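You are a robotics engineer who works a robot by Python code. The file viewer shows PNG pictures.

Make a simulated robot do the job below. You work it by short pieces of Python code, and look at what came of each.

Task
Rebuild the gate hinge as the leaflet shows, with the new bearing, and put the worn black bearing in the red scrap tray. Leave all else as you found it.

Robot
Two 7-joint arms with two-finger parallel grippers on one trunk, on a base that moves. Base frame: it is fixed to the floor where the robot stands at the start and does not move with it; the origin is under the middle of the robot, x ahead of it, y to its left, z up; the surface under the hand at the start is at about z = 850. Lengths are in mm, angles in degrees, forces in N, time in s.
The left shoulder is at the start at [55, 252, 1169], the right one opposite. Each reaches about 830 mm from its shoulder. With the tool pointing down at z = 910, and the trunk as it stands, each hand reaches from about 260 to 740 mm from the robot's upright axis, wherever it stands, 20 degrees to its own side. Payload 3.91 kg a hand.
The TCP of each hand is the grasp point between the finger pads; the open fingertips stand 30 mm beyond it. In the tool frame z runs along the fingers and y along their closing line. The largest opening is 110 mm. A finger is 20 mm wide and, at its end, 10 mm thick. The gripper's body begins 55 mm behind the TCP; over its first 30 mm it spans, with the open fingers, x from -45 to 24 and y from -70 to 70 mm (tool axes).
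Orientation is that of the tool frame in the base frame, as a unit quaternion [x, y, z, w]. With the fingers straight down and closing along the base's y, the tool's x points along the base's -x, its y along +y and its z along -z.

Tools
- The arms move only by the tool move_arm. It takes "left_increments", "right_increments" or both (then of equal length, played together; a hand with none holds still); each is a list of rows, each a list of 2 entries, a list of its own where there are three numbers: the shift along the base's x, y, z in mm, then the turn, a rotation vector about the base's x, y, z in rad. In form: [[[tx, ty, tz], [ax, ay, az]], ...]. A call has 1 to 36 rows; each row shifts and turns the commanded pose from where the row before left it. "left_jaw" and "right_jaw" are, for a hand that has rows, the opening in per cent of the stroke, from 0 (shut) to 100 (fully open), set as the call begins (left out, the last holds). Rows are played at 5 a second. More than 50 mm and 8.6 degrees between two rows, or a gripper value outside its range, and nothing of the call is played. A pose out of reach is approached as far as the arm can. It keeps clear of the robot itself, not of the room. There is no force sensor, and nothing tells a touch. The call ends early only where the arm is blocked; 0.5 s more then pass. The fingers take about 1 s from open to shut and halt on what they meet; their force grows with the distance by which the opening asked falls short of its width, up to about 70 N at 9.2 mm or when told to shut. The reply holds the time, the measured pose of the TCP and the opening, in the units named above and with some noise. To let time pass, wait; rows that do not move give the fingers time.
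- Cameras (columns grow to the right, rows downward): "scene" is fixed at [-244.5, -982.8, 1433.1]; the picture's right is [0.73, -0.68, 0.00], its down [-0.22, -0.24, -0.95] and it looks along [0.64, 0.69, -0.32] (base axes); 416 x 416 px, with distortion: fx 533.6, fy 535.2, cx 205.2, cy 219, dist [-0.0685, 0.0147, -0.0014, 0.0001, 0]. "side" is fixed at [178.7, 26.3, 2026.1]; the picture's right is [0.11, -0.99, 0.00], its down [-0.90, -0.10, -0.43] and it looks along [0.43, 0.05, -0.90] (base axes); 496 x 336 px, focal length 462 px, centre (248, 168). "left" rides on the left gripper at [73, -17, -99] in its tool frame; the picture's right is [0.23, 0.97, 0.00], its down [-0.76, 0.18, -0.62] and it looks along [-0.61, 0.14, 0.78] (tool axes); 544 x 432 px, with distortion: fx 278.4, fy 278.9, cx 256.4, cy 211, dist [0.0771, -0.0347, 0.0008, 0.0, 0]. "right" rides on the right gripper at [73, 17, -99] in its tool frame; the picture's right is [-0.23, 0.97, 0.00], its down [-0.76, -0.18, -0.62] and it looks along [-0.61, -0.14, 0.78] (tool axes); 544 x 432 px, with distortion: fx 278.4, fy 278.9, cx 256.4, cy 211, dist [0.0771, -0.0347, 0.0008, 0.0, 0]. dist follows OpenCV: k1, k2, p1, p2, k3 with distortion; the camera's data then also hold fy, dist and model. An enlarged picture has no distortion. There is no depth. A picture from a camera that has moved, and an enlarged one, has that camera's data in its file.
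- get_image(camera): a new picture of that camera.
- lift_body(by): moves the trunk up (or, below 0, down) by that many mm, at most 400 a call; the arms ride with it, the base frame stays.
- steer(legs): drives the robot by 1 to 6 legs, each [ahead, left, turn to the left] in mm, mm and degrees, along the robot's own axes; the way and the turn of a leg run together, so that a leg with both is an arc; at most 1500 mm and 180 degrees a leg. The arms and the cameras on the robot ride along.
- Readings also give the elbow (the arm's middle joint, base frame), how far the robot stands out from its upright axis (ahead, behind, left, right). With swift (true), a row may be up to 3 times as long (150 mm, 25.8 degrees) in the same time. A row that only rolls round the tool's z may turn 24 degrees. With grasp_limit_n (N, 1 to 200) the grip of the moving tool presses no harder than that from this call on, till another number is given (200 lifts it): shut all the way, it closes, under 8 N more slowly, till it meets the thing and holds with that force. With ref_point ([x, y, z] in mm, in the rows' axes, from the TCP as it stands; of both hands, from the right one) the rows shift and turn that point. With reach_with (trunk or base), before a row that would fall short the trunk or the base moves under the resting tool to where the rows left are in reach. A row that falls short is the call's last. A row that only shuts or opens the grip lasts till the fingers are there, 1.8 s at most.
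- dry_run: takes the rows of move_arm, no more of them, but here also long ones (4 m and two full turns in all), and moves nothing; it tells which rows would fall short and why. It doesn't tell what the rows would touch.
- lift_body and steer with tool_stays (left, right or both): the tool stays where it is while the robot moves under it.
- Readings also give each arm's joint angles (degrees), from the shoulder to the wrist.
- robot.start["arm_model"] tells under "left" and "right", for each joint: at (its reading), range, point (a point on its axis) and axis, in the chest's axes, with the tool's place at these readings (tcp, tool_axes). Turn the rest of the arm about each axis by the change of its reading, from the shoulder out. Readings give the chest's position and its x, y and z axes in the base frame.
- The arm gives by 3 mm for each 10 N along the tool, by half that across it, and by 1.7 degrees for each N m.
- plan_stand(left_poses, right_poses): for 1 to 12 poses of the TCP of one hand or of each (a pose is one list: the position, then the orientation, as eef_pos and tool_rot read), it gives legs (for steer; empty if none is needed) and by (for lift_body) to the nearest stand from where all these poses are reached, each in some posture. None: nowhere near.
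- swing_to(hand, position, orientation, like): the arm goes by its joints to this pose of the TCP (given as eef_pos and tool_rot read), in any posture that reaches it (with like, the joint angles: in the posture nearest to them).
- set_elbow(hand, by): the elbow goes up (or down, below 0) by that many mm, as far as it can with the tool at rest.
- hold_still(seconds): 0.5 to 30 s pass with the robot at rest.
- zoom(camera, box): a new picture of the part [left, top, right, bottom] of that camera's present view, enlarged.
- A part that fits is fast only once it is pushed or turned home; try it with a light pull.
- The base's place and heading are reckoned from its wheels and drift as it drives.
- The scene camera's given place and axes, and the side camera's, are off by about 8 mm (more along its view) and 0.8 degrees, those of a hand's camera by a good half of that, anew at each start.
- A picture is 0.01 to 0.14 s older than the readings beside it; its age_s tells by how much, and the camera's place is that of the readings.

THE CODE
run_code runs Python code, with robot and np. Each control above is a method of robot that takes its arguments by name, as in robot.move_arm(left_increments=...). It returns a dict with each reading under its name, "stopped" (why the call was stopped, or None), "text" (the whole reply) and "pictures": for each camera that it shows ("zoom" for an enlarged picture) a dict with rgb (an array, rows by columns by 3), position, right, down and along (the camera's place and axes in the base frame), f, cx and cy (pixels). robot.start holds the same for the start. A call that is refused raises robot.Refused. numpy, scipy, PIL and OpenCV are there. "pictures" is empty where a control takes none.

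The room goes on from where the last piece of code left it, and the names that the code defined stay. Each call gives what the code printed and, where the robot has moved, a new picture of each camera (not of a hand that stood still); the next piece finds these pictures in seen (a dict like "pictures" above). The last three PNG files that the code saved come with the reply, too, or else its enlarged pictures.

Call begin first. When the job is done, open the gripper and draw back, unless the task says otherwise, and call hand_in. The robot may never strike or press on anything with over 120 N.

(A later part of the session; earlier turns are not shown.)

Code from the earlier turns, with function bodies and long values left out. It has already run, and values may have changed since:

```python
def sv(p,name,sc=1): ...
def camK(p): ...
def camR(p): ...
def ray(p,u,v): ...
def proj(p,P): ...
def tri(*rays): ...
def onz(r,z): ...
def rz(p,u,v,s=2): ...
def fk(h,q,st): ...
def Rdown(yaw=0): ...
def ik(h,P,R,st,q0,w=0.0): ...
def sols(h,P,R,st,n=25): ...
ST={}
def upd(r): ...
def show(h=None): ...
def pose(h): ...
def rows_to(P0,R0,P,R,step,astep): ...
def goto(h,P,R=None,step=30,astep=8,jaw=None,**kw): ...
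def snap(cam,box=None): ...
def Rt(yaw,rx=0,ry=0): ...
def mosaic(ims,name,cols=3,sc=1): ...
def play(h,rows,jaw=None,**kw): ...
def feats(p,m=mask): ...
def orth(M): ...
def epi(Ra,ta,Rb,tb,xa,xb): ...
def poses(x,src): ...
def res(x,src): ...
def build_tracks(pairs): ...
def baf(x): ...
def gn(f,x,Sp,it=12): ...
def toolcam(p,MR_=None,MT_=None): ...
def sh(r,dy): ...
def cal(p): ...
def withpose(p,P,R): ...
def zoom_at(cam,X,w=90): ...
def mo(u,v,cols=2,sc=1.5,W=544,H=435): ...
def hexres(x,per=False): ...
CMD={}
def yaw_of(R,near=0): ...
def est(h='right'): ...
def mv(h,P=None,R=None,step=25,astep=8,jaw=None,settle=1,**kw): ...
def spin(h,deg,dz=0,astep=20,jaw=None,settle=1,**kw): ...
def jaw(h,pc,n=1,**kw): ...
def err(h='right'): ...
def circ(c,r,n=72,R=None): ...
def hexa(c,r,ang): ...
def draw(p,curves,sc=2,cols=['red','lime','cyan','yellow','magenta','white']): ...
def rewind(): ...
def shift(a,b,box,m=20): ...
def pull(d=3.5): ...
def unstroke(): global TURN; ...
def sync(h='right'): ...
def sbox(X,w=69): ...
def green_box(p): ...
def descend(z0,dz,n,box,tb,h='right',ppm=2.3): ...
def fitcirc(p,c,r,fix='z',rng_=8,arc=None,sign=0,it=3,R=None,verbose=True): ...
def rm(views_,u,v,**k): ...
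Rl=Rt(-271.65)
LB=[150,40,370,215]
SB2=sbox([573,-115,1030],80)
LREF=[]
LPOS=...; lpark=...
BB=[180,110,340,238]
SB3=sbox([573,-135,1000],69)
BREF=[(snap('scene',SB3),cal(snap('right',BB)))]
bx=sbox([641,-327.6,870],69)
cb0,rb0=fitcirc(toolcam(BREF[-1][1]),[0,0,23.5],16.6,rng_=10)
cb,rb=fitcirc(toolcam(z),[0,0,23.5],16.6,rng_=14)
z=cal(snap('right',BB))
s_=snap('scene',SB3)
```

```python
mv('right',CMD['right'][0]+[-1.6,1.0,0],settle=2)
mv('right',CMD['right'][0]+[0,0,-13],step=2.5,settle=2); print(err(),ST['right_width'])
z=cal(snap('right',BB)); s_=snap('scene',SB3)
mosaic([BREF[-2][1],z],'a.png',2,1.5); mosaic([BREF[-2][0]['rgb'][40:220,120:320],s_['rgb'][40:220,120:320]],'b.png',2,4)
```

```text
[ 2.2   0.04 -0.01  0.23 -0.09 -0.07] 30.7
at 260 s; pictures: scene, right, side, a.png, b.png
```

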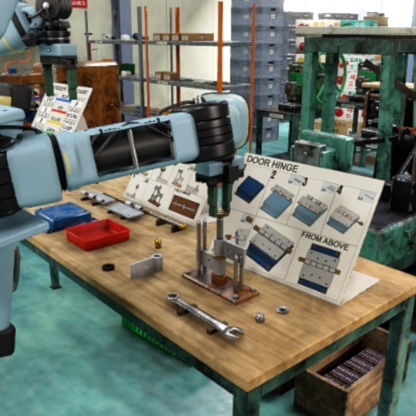

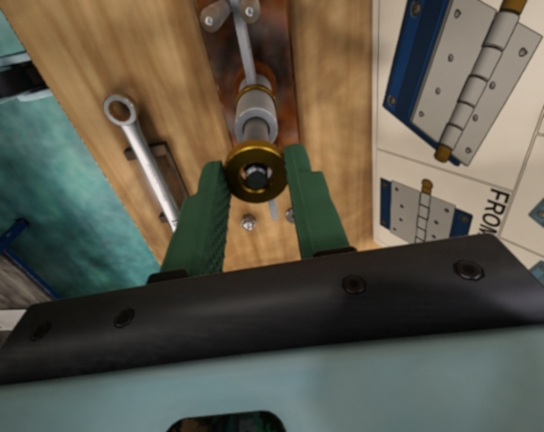

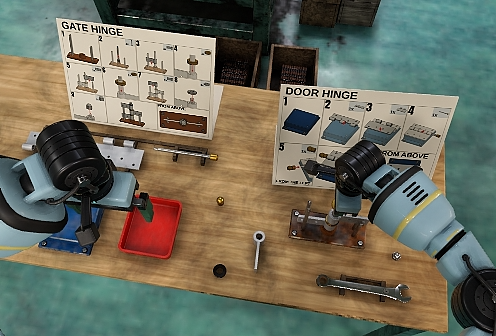

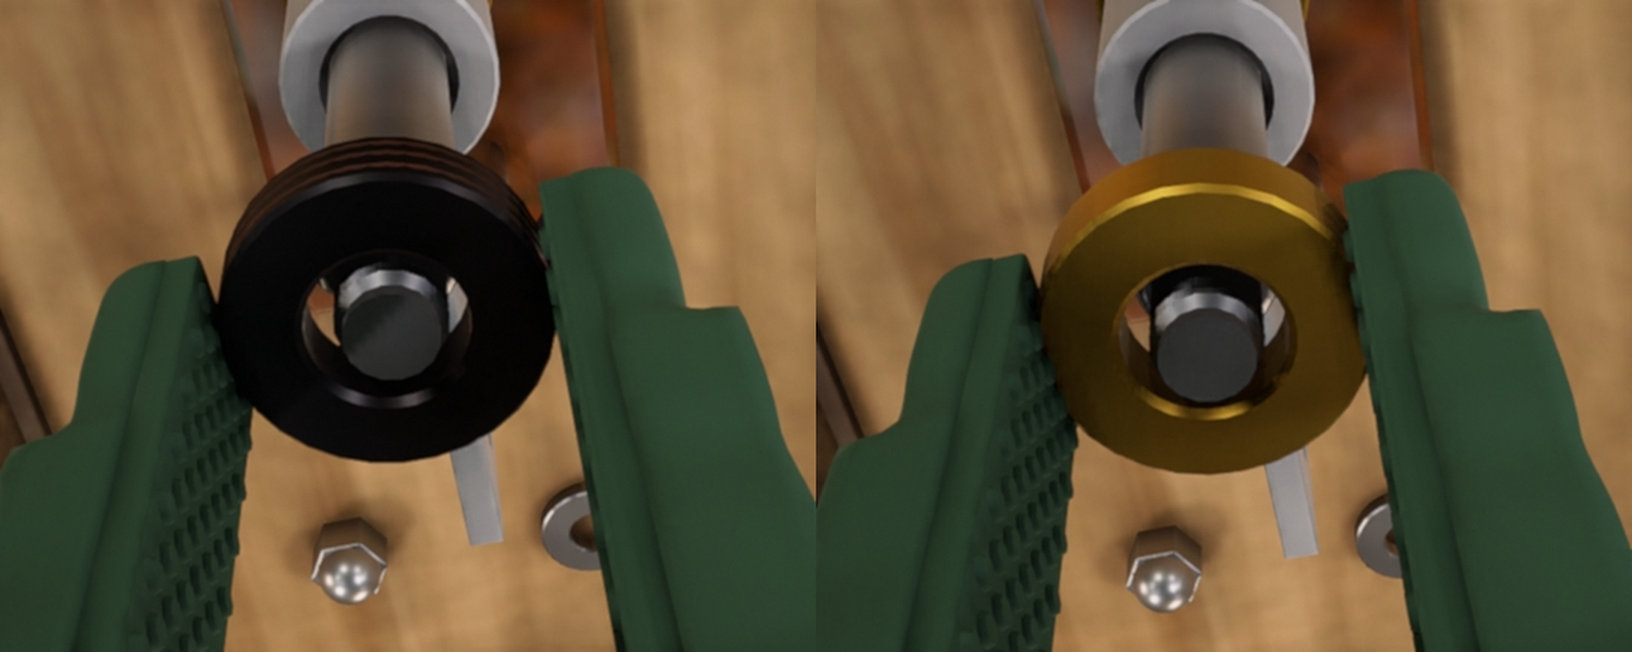

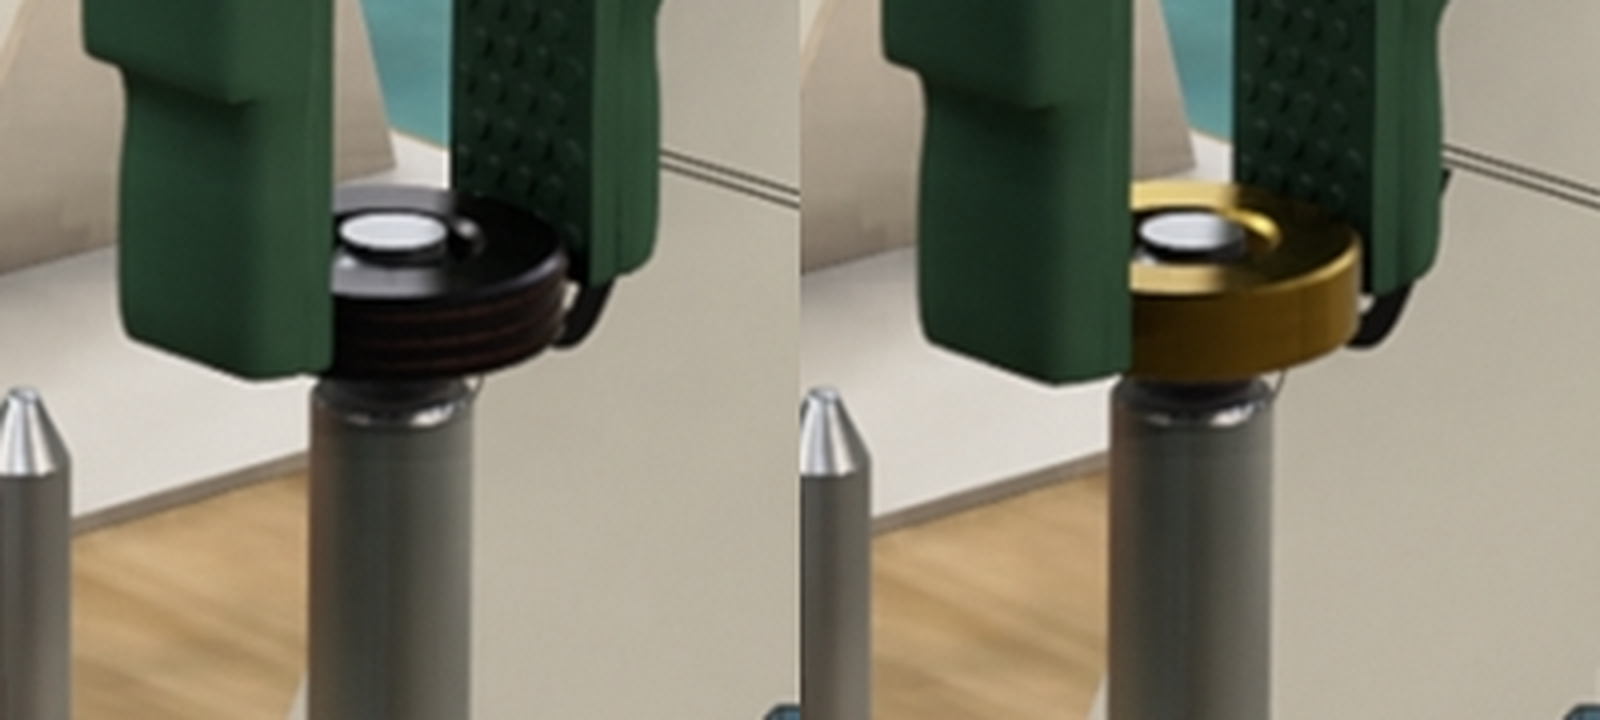

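```python
mv('right',CMD['right'][0]+[0,-0.5,0],settle=1)
hit,ims=descend(None,2.5,6,SB3,(145,35,200,140),ppm=2.4)
z=cal(snap('right',BB))
mosaic([BREF[2][1],z],'a.png',2,1.5); sv(ims[-1],'b.png',2)
```

```text
cmd 1059.5 px [-0.2   5.66] 0.992 est z 1059.2 [0.92 0.88] [ 0.28 -0.09 -0.1 ] 30.7
cmd 1057.0 px [0.79 5.87] 0.994 est z 1057.0 [0.84 0.4 ] [ 0.19 -0.09 -0.15] 30.7
cmd 1054.5 px [0.33 5.7 ] 0.98 est z 1055.2 [1.55 0.34] [ 0.19 -0.11 -0.13] 30.7
cmd 1052.0 px [-0.4   6.82] 0.966 est z 1052.4 [ 1.24 -0.07] [ 0.15 -0.15 -0.11] 30.7
cmd 1049.5 px [-0.34  6.94] 0.945 est z 1049.8 [1.03 0.42] [ 0.22 -0.12 -0.08] 30.7
cmd 1047.0 px [0.01 5.76] 0.958 est z 1046.2 [1.53 0.82] [ 0.19 -0.08 -0.08] 30.7
at 265 s; pictures: scene, right, side, a.png, b.png
```

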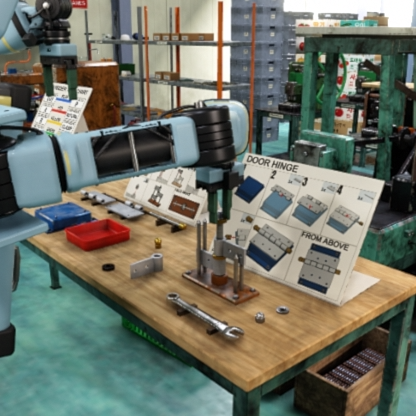

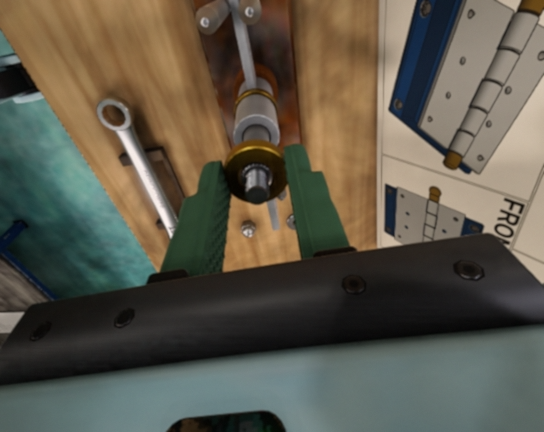

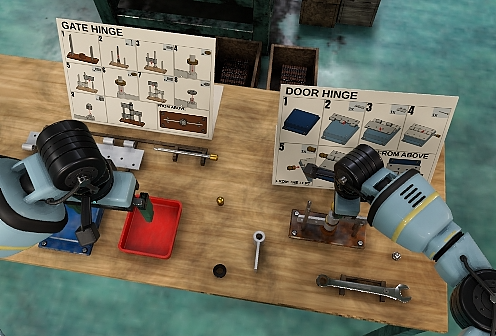

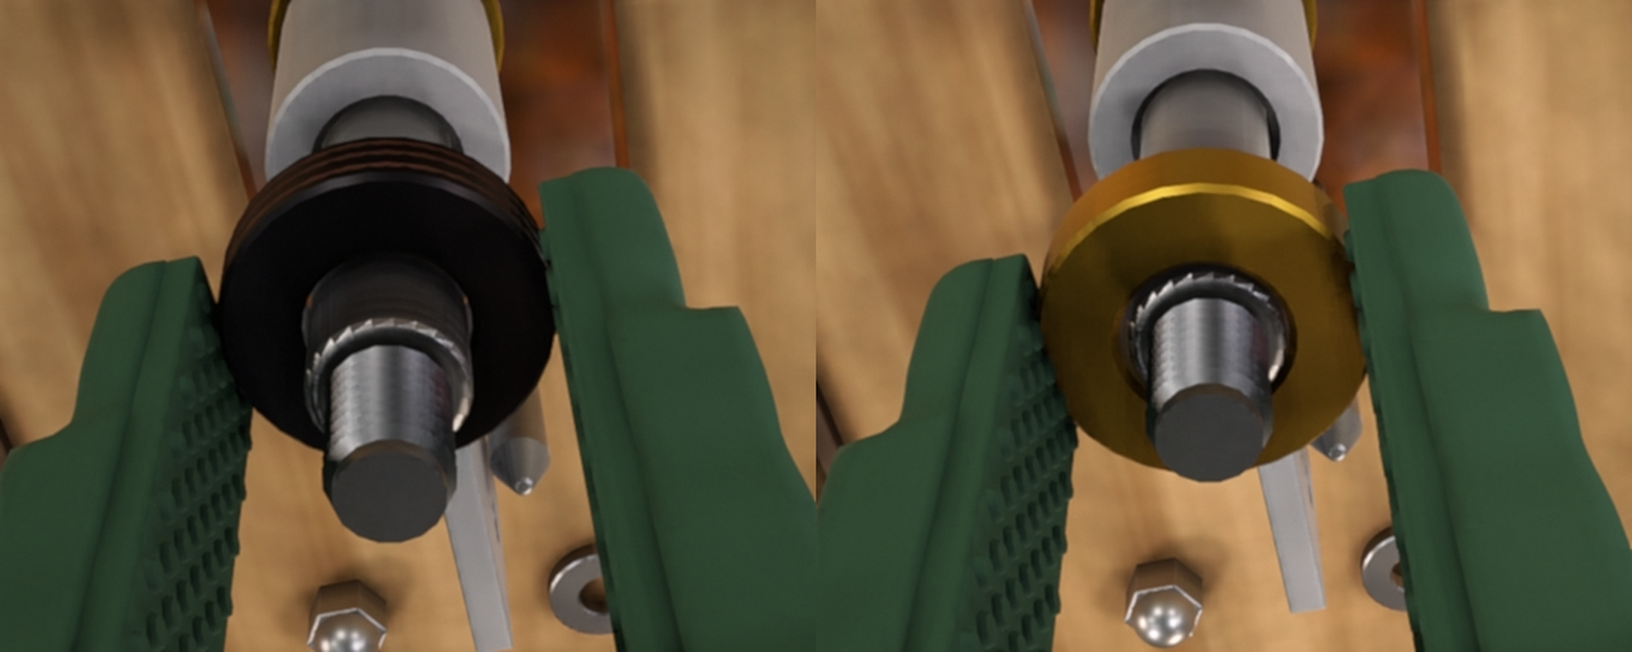

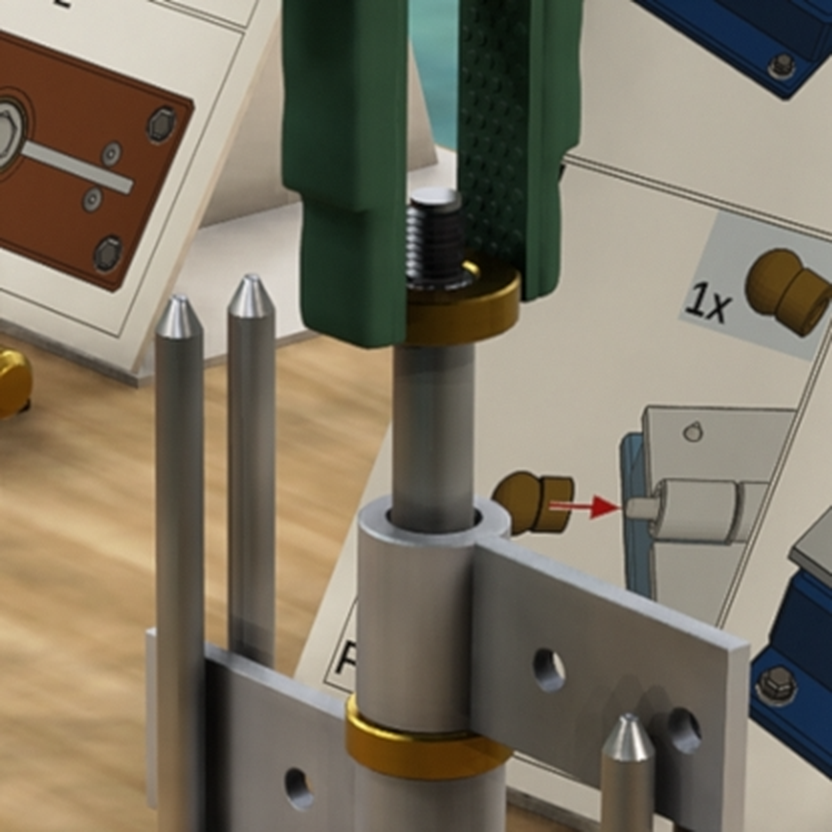

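```python
for k in range(3):
    mv('right',CMD['right'][0]+[0,0,-11.5],step=2.5,settle=2); e=err(); print(CMD['right'][0][2],e,ST['right_width'])
    if e[2]>3: break
else:
    hit,ims=descend(None,1.5,7,SB3,(143,130,190,245),ppm=2.4)
    if hit:
        mv('right',CMD['right'][0]+[0,0,1.0]); print(est()[0])
        jaw('right',46,2)
        mv('right',CMD['right'][0]+[0,0,25],step=8); 
        mv('right',CMD['right'][0]+[0,0,65],step=20)
z=cal(snap('right',[180,40,340,168])); sv(z,'a.png',1.5); sv(snap('scene',SB3),'b.png',2)
```

```text
1035.5 [ 0.89  0.23 -0.21  0.19 -0.16 -0.09] 30.7
1024.0 [-0.12  0.99  0.71  0.17 -0.13 -0.1 ] 30.7
1012.5 [ 0.34 -0.1  -0.41  0.15 -0.15 -0.18] 30.7
cmd 1011.0 px [0.79 3.06] 0.996 est z 1011.2 [1.86 0.17] [ 0.12 -0.15 -0.12] 30.7
cmd 1009.5 px [-0.34  3.94] 0.993 est z 1009.2 [0.21 0.25] [ 0.17 -0.15 -0.14] 30.7
cmd 1008.0 px [0.67 3.84] 0.993 est z 1009.1 [ 0.83 -0.61] [ 0.18 -0.15 -0.16] 30.7
cmd 1006.5 px [-0.16  4.08] 0.997 est z 1007.1 [-0.01 -0.58] [ 0.18 -0.14 -0.15] 30.7
cmd 1005.0 px [-1.82  0.91] 0.997 est z 1006.6 [0.61 0.43] [ 0.21 -0.17 -0.12] 30.7
[ 572.27 -133.9  1006.51]
at 276 s; pictures: scene, right, side, a.png, b.png
```

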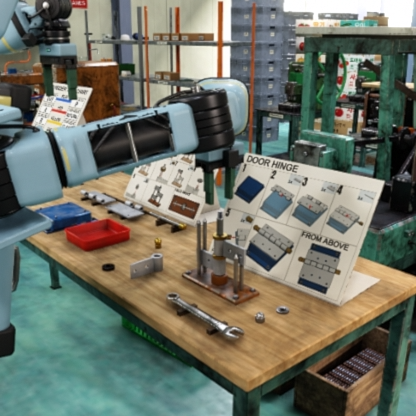

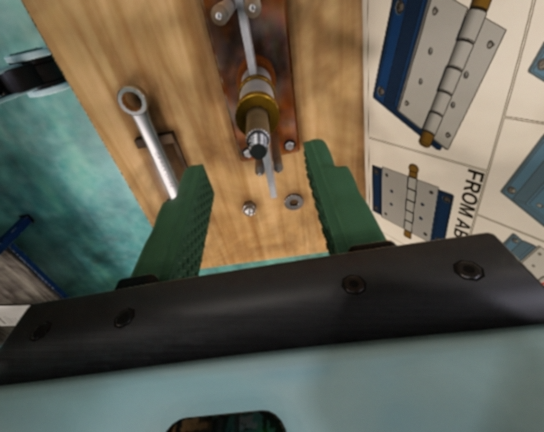

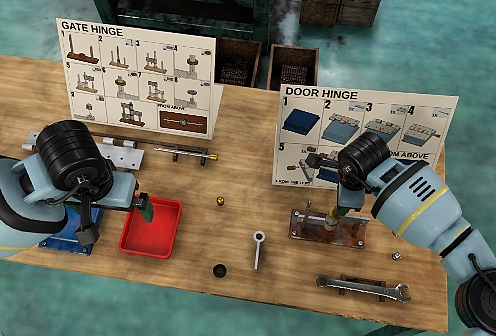

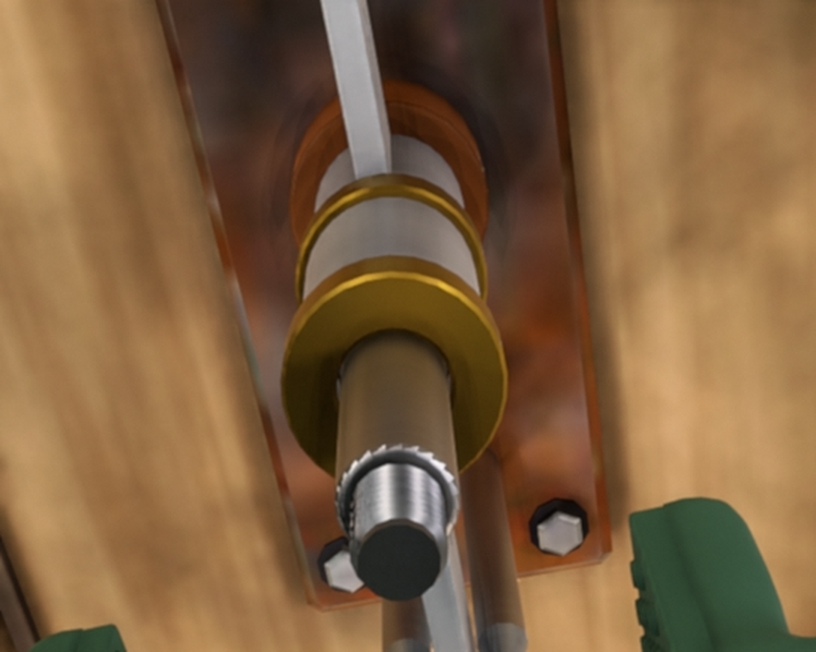

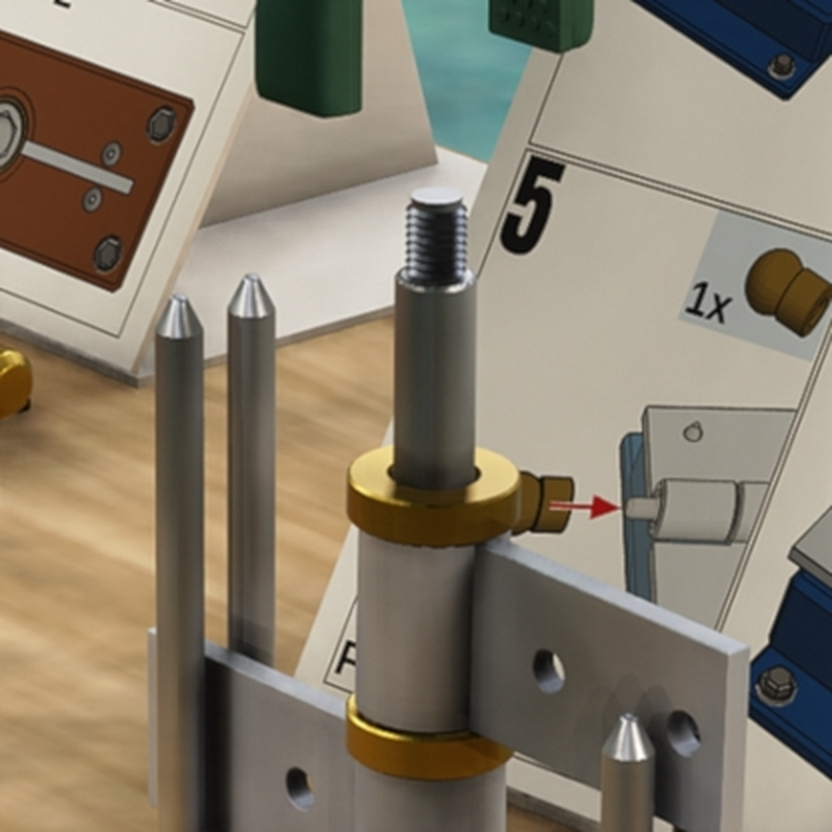

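```python
mv('right',[520,-40,1115],Rt(-135),jaw=20); mv('right',[491,40.6,1100],Rt(-180))
mv('right',[491,40.6,990],step=30); print(sync())
mv('right',[491,40.6,935],step=12,settle=2); print(sync()); show('right')
z=cal(snap('right',[150,20,370,195]))
ck0,rk0=fitcirc(toolcam(lpark),[30.8,0,5],14.8,rng_=8)
ck,rk=fitcirc(z,[LPOS[0]+ck0[0],LPOS[1],891],14.8,rng_=10)
sv(draw(z,[circ(ck,rk),np.array([[505,43.6,890.5],[437,43.6,889.5]]),np.array([[505,37.6,890.5],[437,37.6,889.5]])]),'a.png')
```

```text
[ 0.82  2.49 -0.14 -0.18 -0.06  0.13]
[ 0.05 -1.13 -1.66 -0.16 -0.04  0.09]
right [490.7, 39.0, 933.6] [1.0, 0.001, 0.0, 0.002] w 21.6 [101.1, -2.3, -114.5, 65.9, -79.5, 67.9, 66.1]
chest [-2.9, -0.4, 1250.5] [0.982, 0.0, -0.1891] t 282.7 [2.5, -2.5, 0.0]
circle [31.32  0.25  5.  ] 14.53 res 0.65
circle [521.88  41.3  891.  ] 14.56 res 0.22
at 283 s; pictures: scene, right, side, a.png
```

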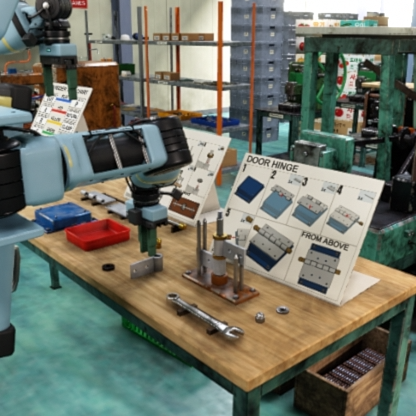

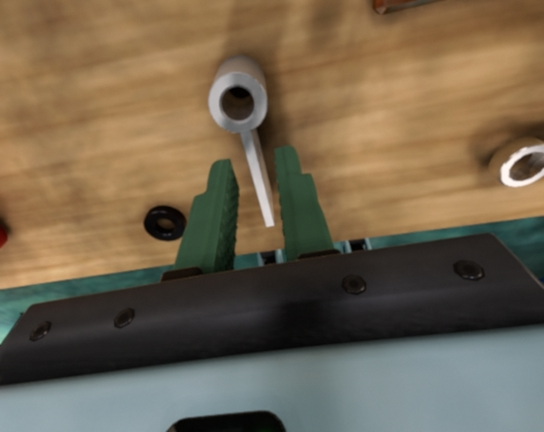

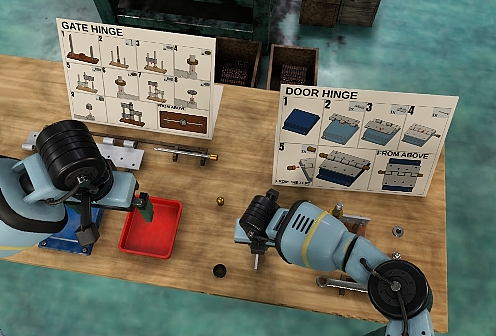

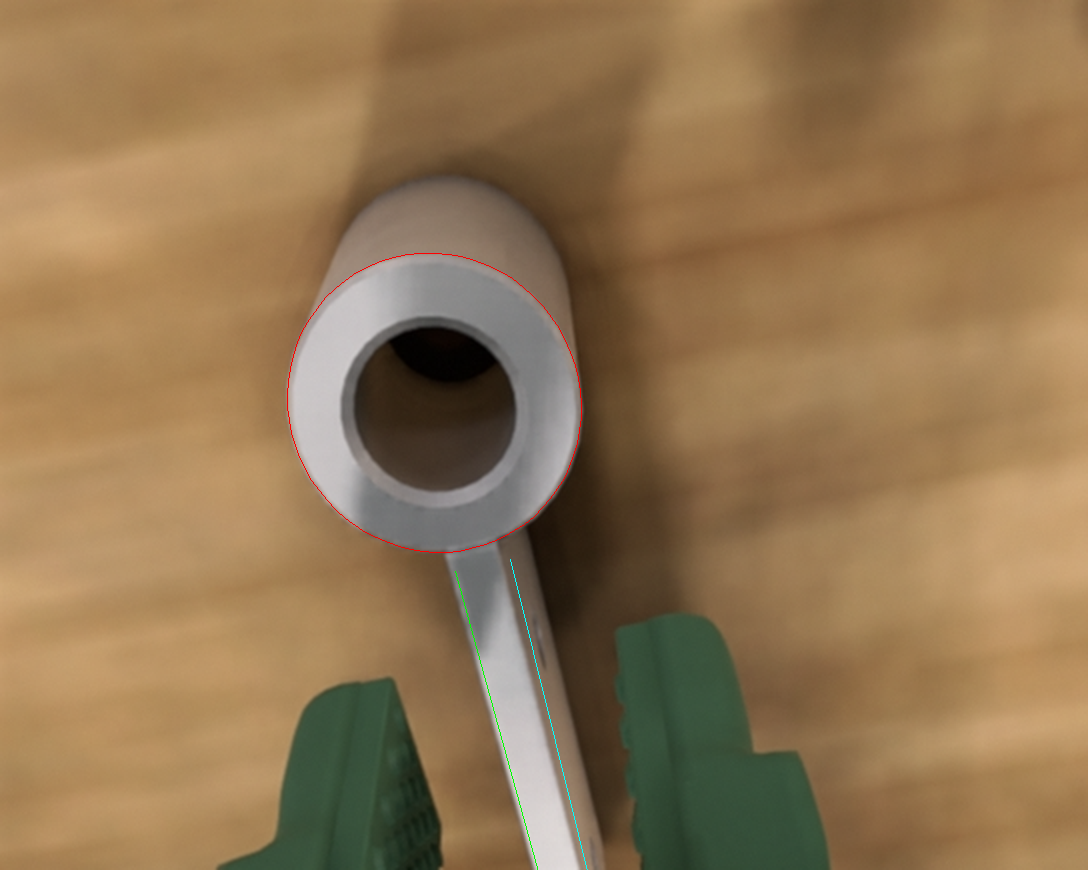

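```python
mv('right',[490.7,41.2,905],Rt(-180,0,-0.3),step=8,settle=2); print(err())
mv('right',[490.7,41.2,896],step=4,settle=2); print(err())
z=cal(snap('right',LB)); s,q=shift(lpark,z,(115,120,325,320),m=30); print(s,q)
mosaic([lpark,z],'a.png',2,1.5)
```

```text
[ 1.8  -0.95  1.67 -0.12  0.22  0.05]
[ 1.58 -2.66  2.72  0.23 -0.19  0.14]
[-13.81   2.29] 0.8775719404220581
at 285 s; pictures: scene, right, side, a.png
```

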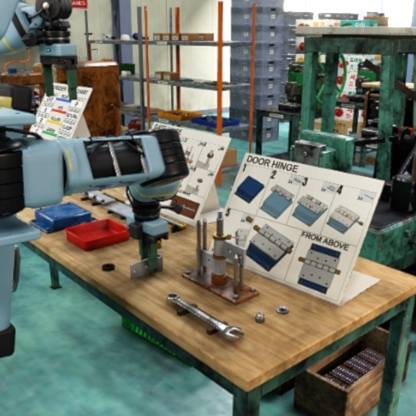

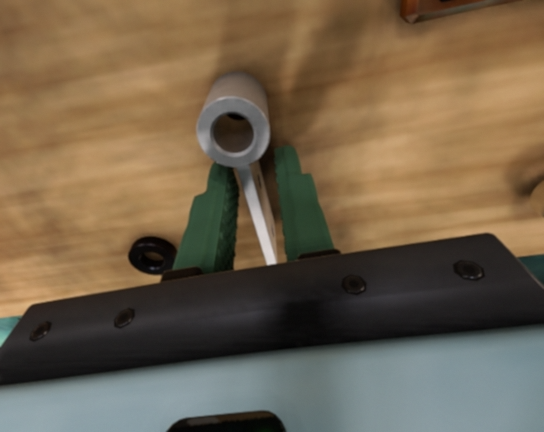

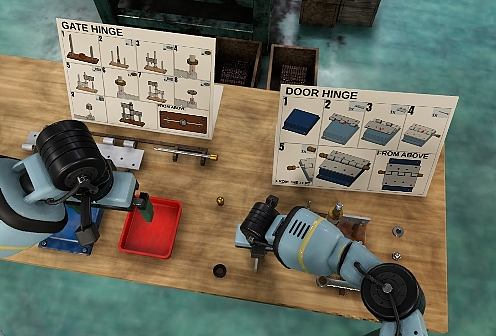

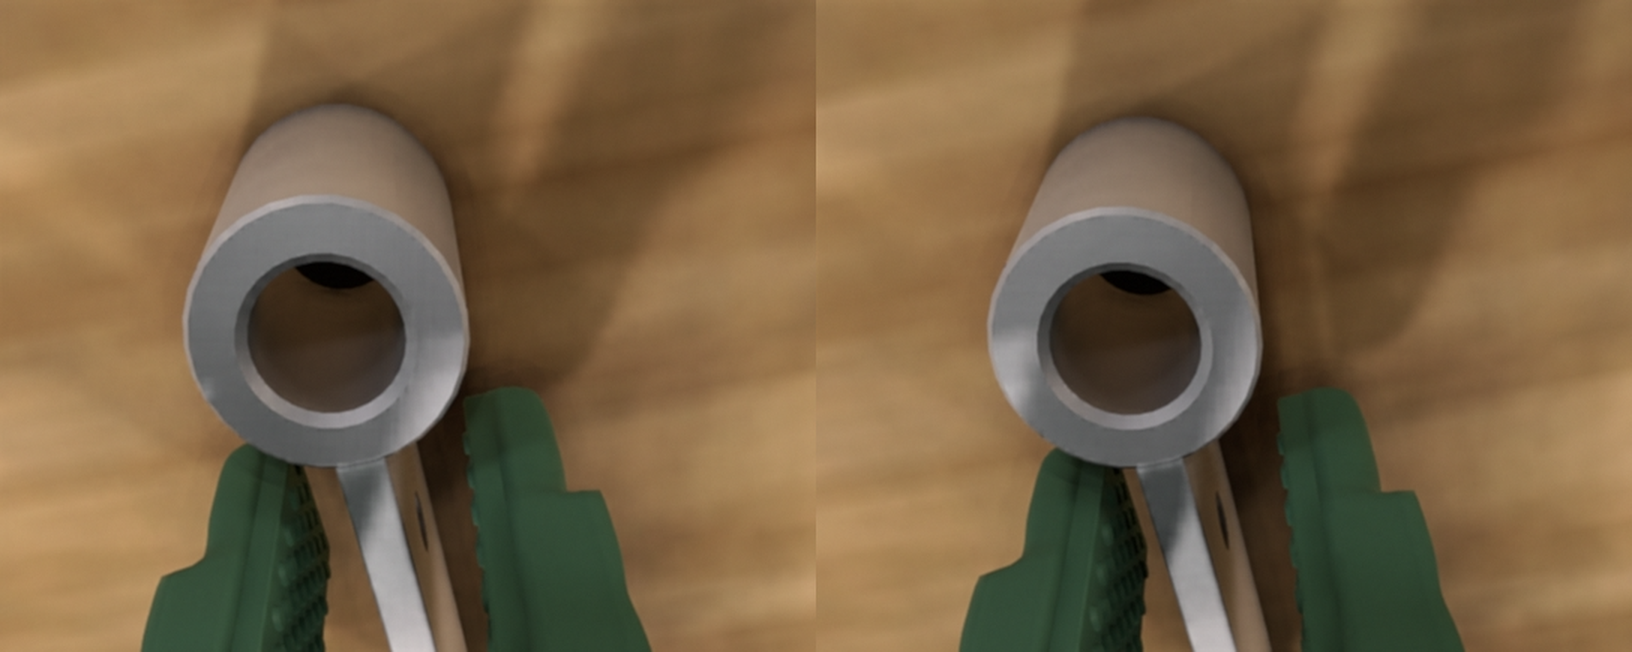

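```python
show('right'); print(ST['right_elbow'])
upd(robot.hold_still(seconds=1)); print(err())
mv('right',CMD['right'][0]+[-1.6,1.9,-3.0],step=2,settle=2); print(err()); show('right')
z=cal(snap('right',LB)); s,q=shift(lpark,z,(115,120,325,320),m=30); print(s,q)
mosaic([lpark,z],'a.png',2,1.5); sv(snap('scene',[100,110,260,290]),'b.png',2)
```

```text
right [492.3, 37.8, 898.9] [1.0, 0.001, 0.005, -0.002] w 21.6 [97.2, -3.4, -116.0, 63.1, -81.6, 65.0, 65.5]
chest [-2.9, -0.5, 1250.5] [0.982, 0.0, -0.1891] t 285.1 [2.5, -2.5, 0.0]
[345.9, -204.6, 1213.7]
[ 1.57 -2.56  2.83  0.23 -0.19  0.14]
[ 0.17 -0.9   1.51  0.27 -0.21  0.11]
right [489.9, 41.4, 894.8] [1.0, 0.001, 0.005, -0.002] w 21.6 [96.8, -3.8, -116.1, 62.8, -81.8, 64.8, 65.7]
chest [-2.8, -0.4, 1250.5] [0.9819, 0.0, -0.1892] t 287.0 [2.5, -2.5, 0.0]
[ 1.92 -4.24] 0.9862311482429504
at 287 s; pictures: scene, right, side, a.png, b.png
```

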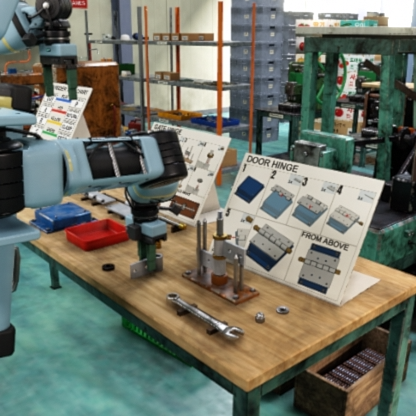

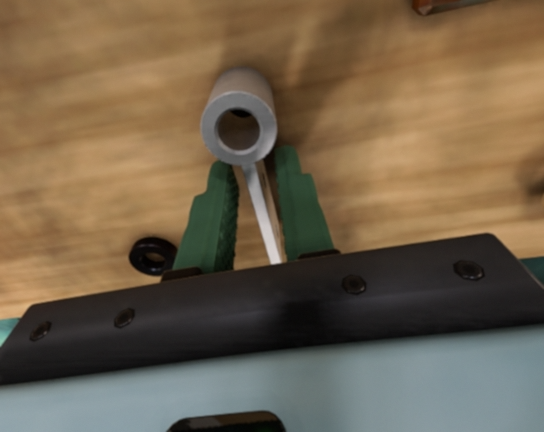

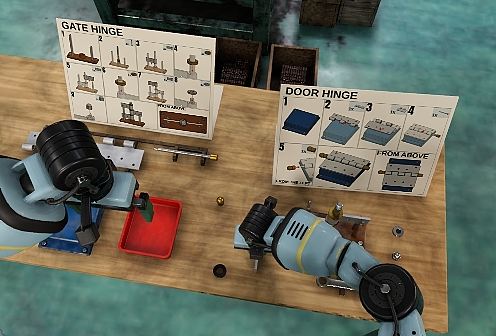

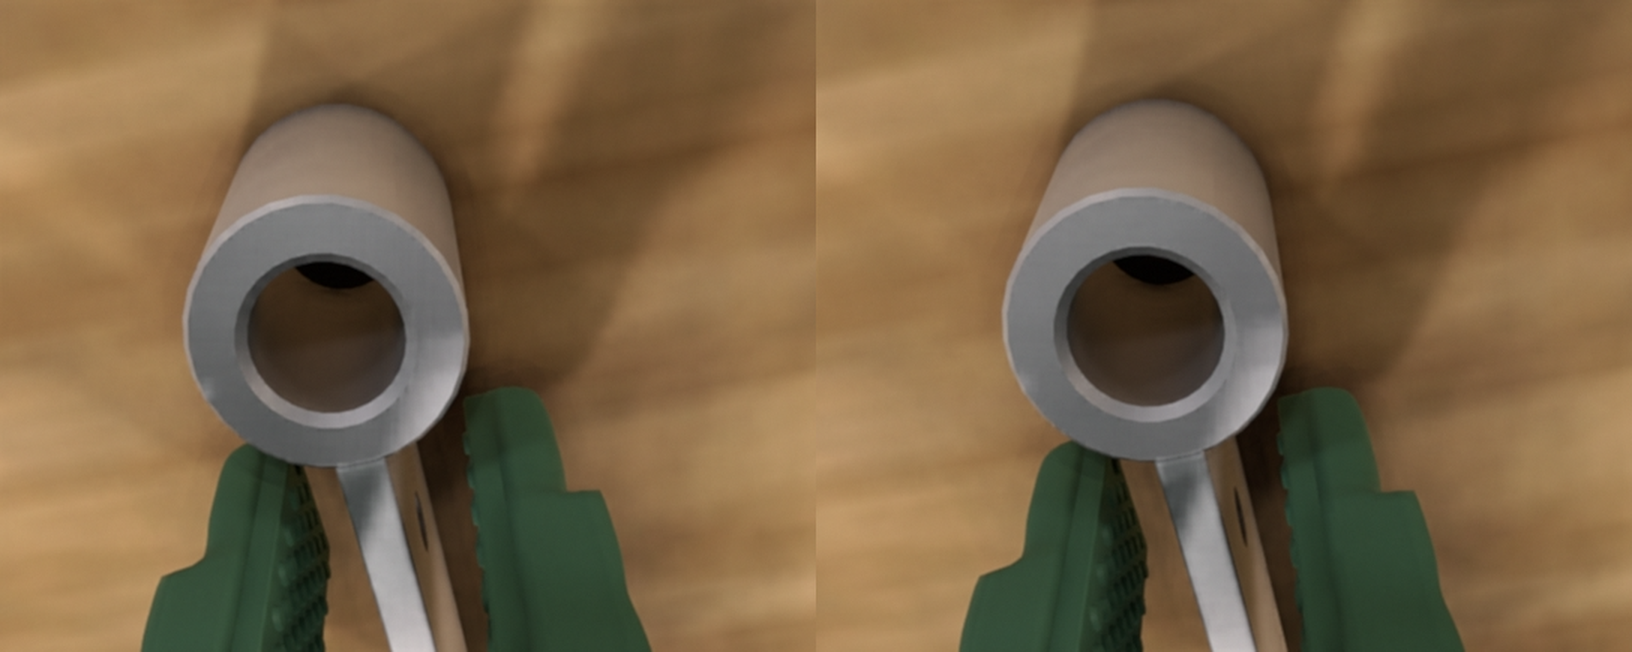

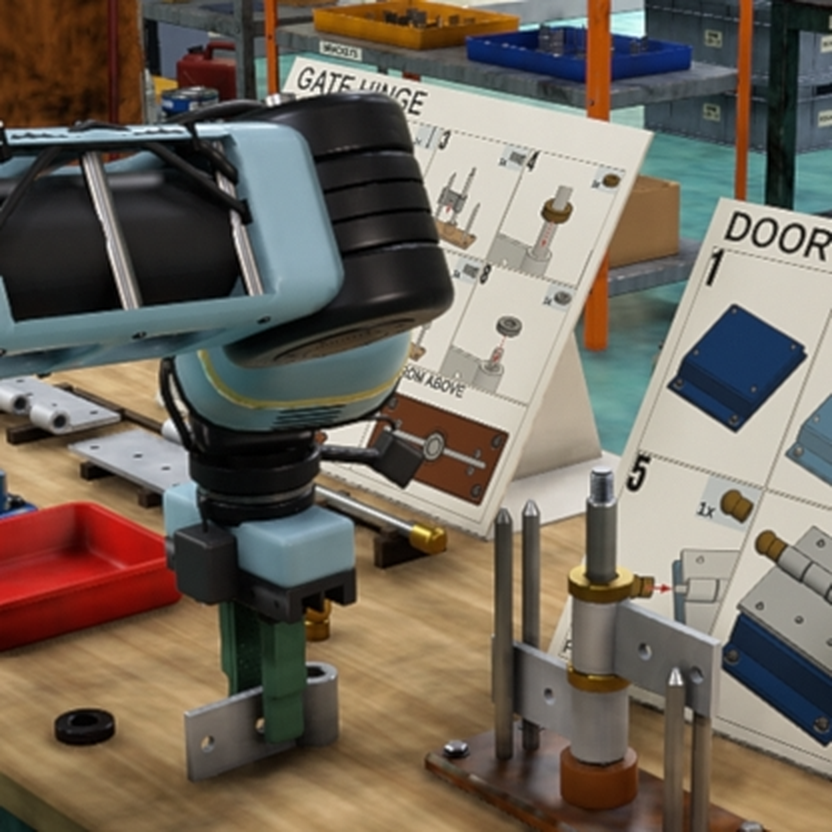

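```python
jaw('right',0,2,grasp_limit_n=60); print(ST['right_width'],est()[0])
mv('right',CMD['right'][0]+[0,0,30],step=8); print(ST['right_width'])
mv('right',[490,40,1125],Rt(-180),step=30)
mv('right',[530,-50,1125],Rt(-225)); mv('right',[574.2,-103.6,1125],Rl,step=15); print(sync())
print(LREF[3][1]['P'])
mv('right',[574.2,-103.6,1110],step=5,settle=2); print(sync())
mv('right',[574.2,-103.6,1102],step=4,settle=2); print(err()); show('right')
z=cal(snap('right',LB)); s_=snap('scene',SB2)
mosaic([LREF[3][1],z],'a.png',2,1.5); mosaic([LREF[3][0]['rgb'][0:270,100:300],s_['rgb'][0:270,100:300]],'b.png',2,4)
```

```text
5.4 [489.31  42.1  894.61]
5.4
[ 0.07 -0.58  2.66 -0.07  0.27 -0.32]
[ 573.9  -105.07 1102.01]
[ 1.19 -0.66 -1.06 -0.13  0.23 -0.18]
[-0.18  0.65 -0.38 -0.08  0.19 -0.1 ]
right [574.6, -103.0, 1101.9] [-0.696, 0.718, 0.001, -0.002] w 5.4 [118.8, 11.9, -116.5, 62.2, -63.5, 79.6, 135.5]
chest [-3.0, 0.9, 1250.6] [0.982, 0.0, -0.1891] t 297.1 [2.5, -2.5, 0.0]
at 297 s; pictures: scene, right, side, a.png, b.png
```

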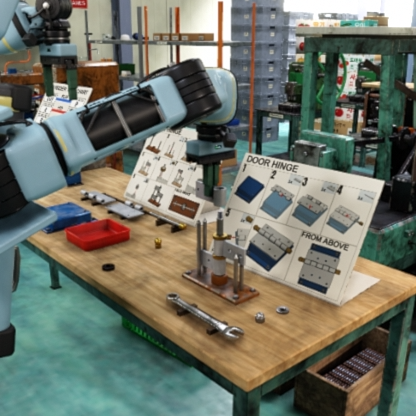

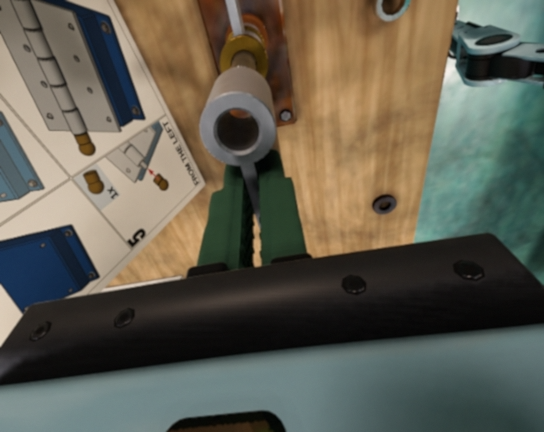

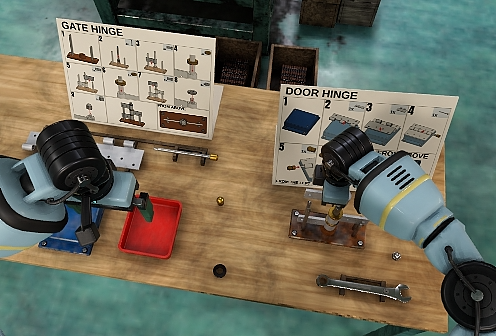

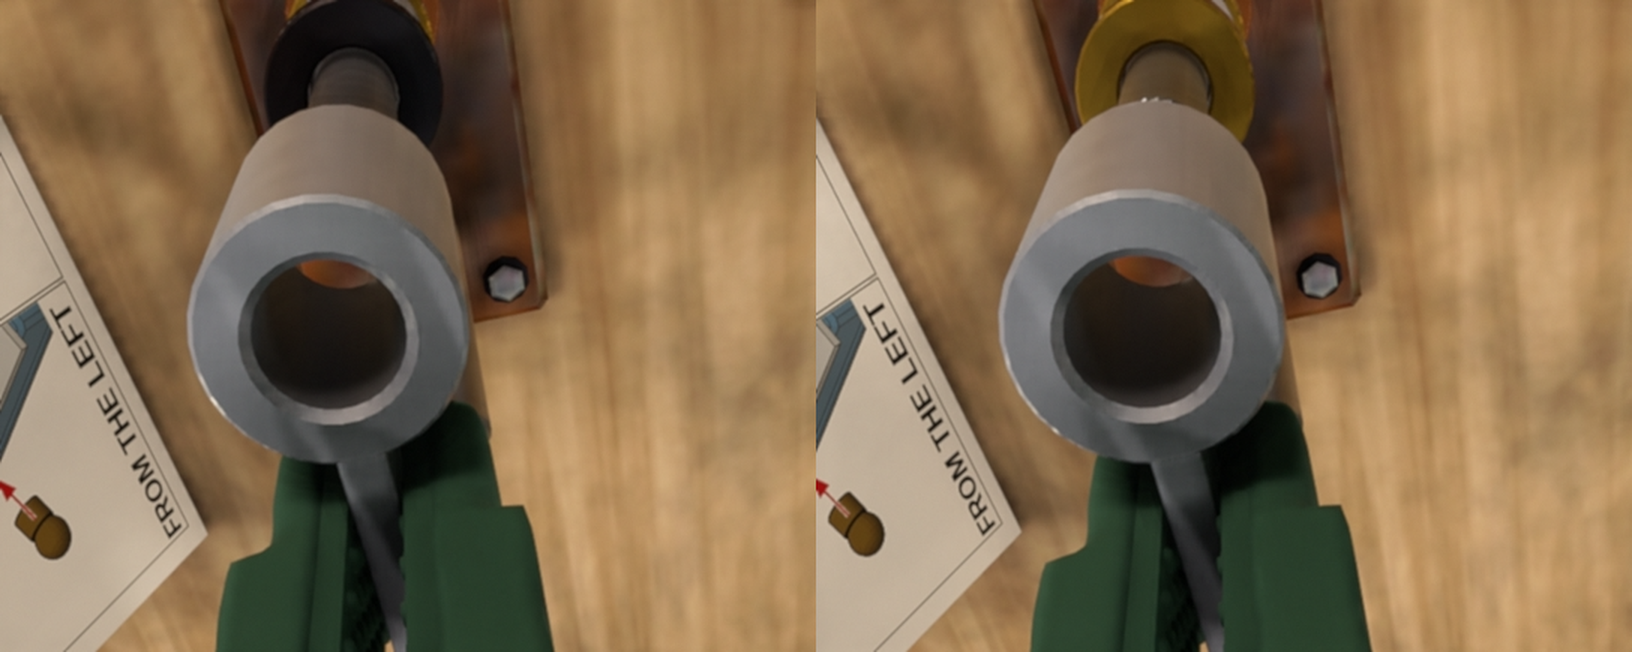

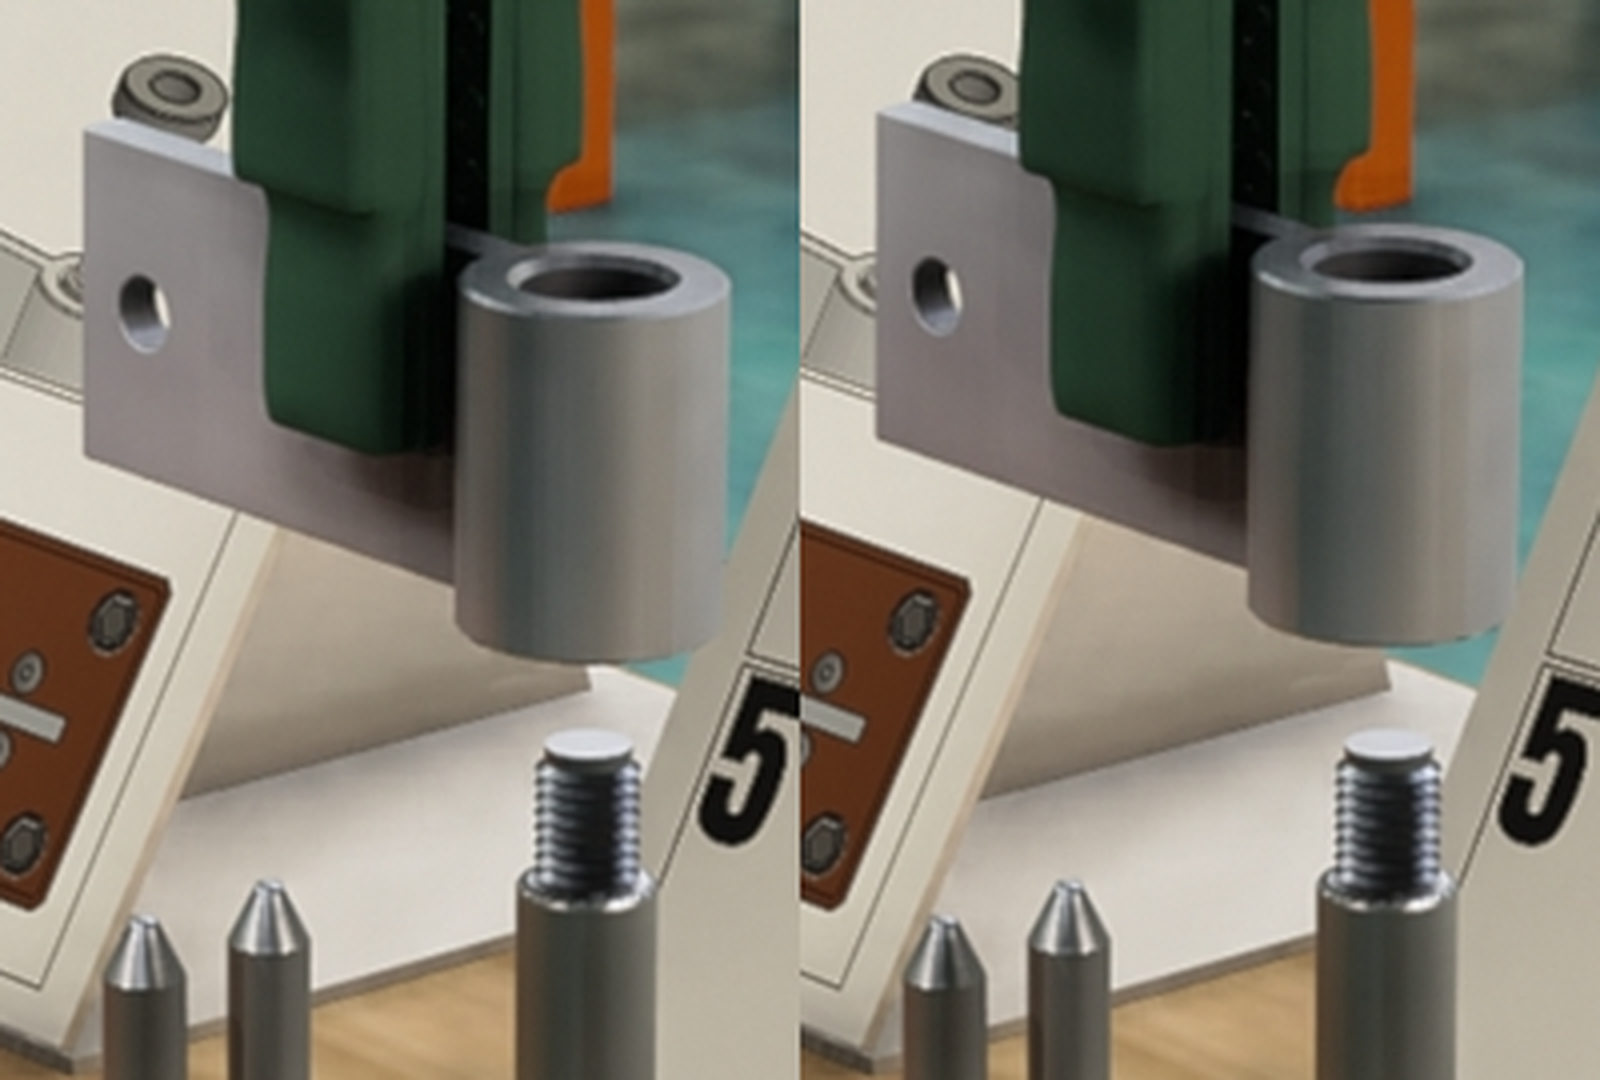

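```python
mv('right',CMD['right'][0]+[-0.3,-0.8,-10],step=3,settle=2); print(err())
s1_=snap('scene',SB2)
mv('right',CMD['right'][0]+[0,0,-14],step=2.5,settle=2); print(err())
z=cal(snap('right',LB)); s_=snap('scene',SB2)
mosaic([LREF[1][1],z],'a.png',2,1.5); mosaic([LREF[1][0]['rgb'][50:320,100:300],s_['rgb'][50:320,100:300]],'b.png',2,4)
```

```text
[ 0.27 -0.01  0.06 -0.09  0.2  -0.1 ]
[-0.4   0.58  0.7  -0.14  0.19 -0.16]
at 300 s; pictures: scene, right, side, a.png, b.png
```

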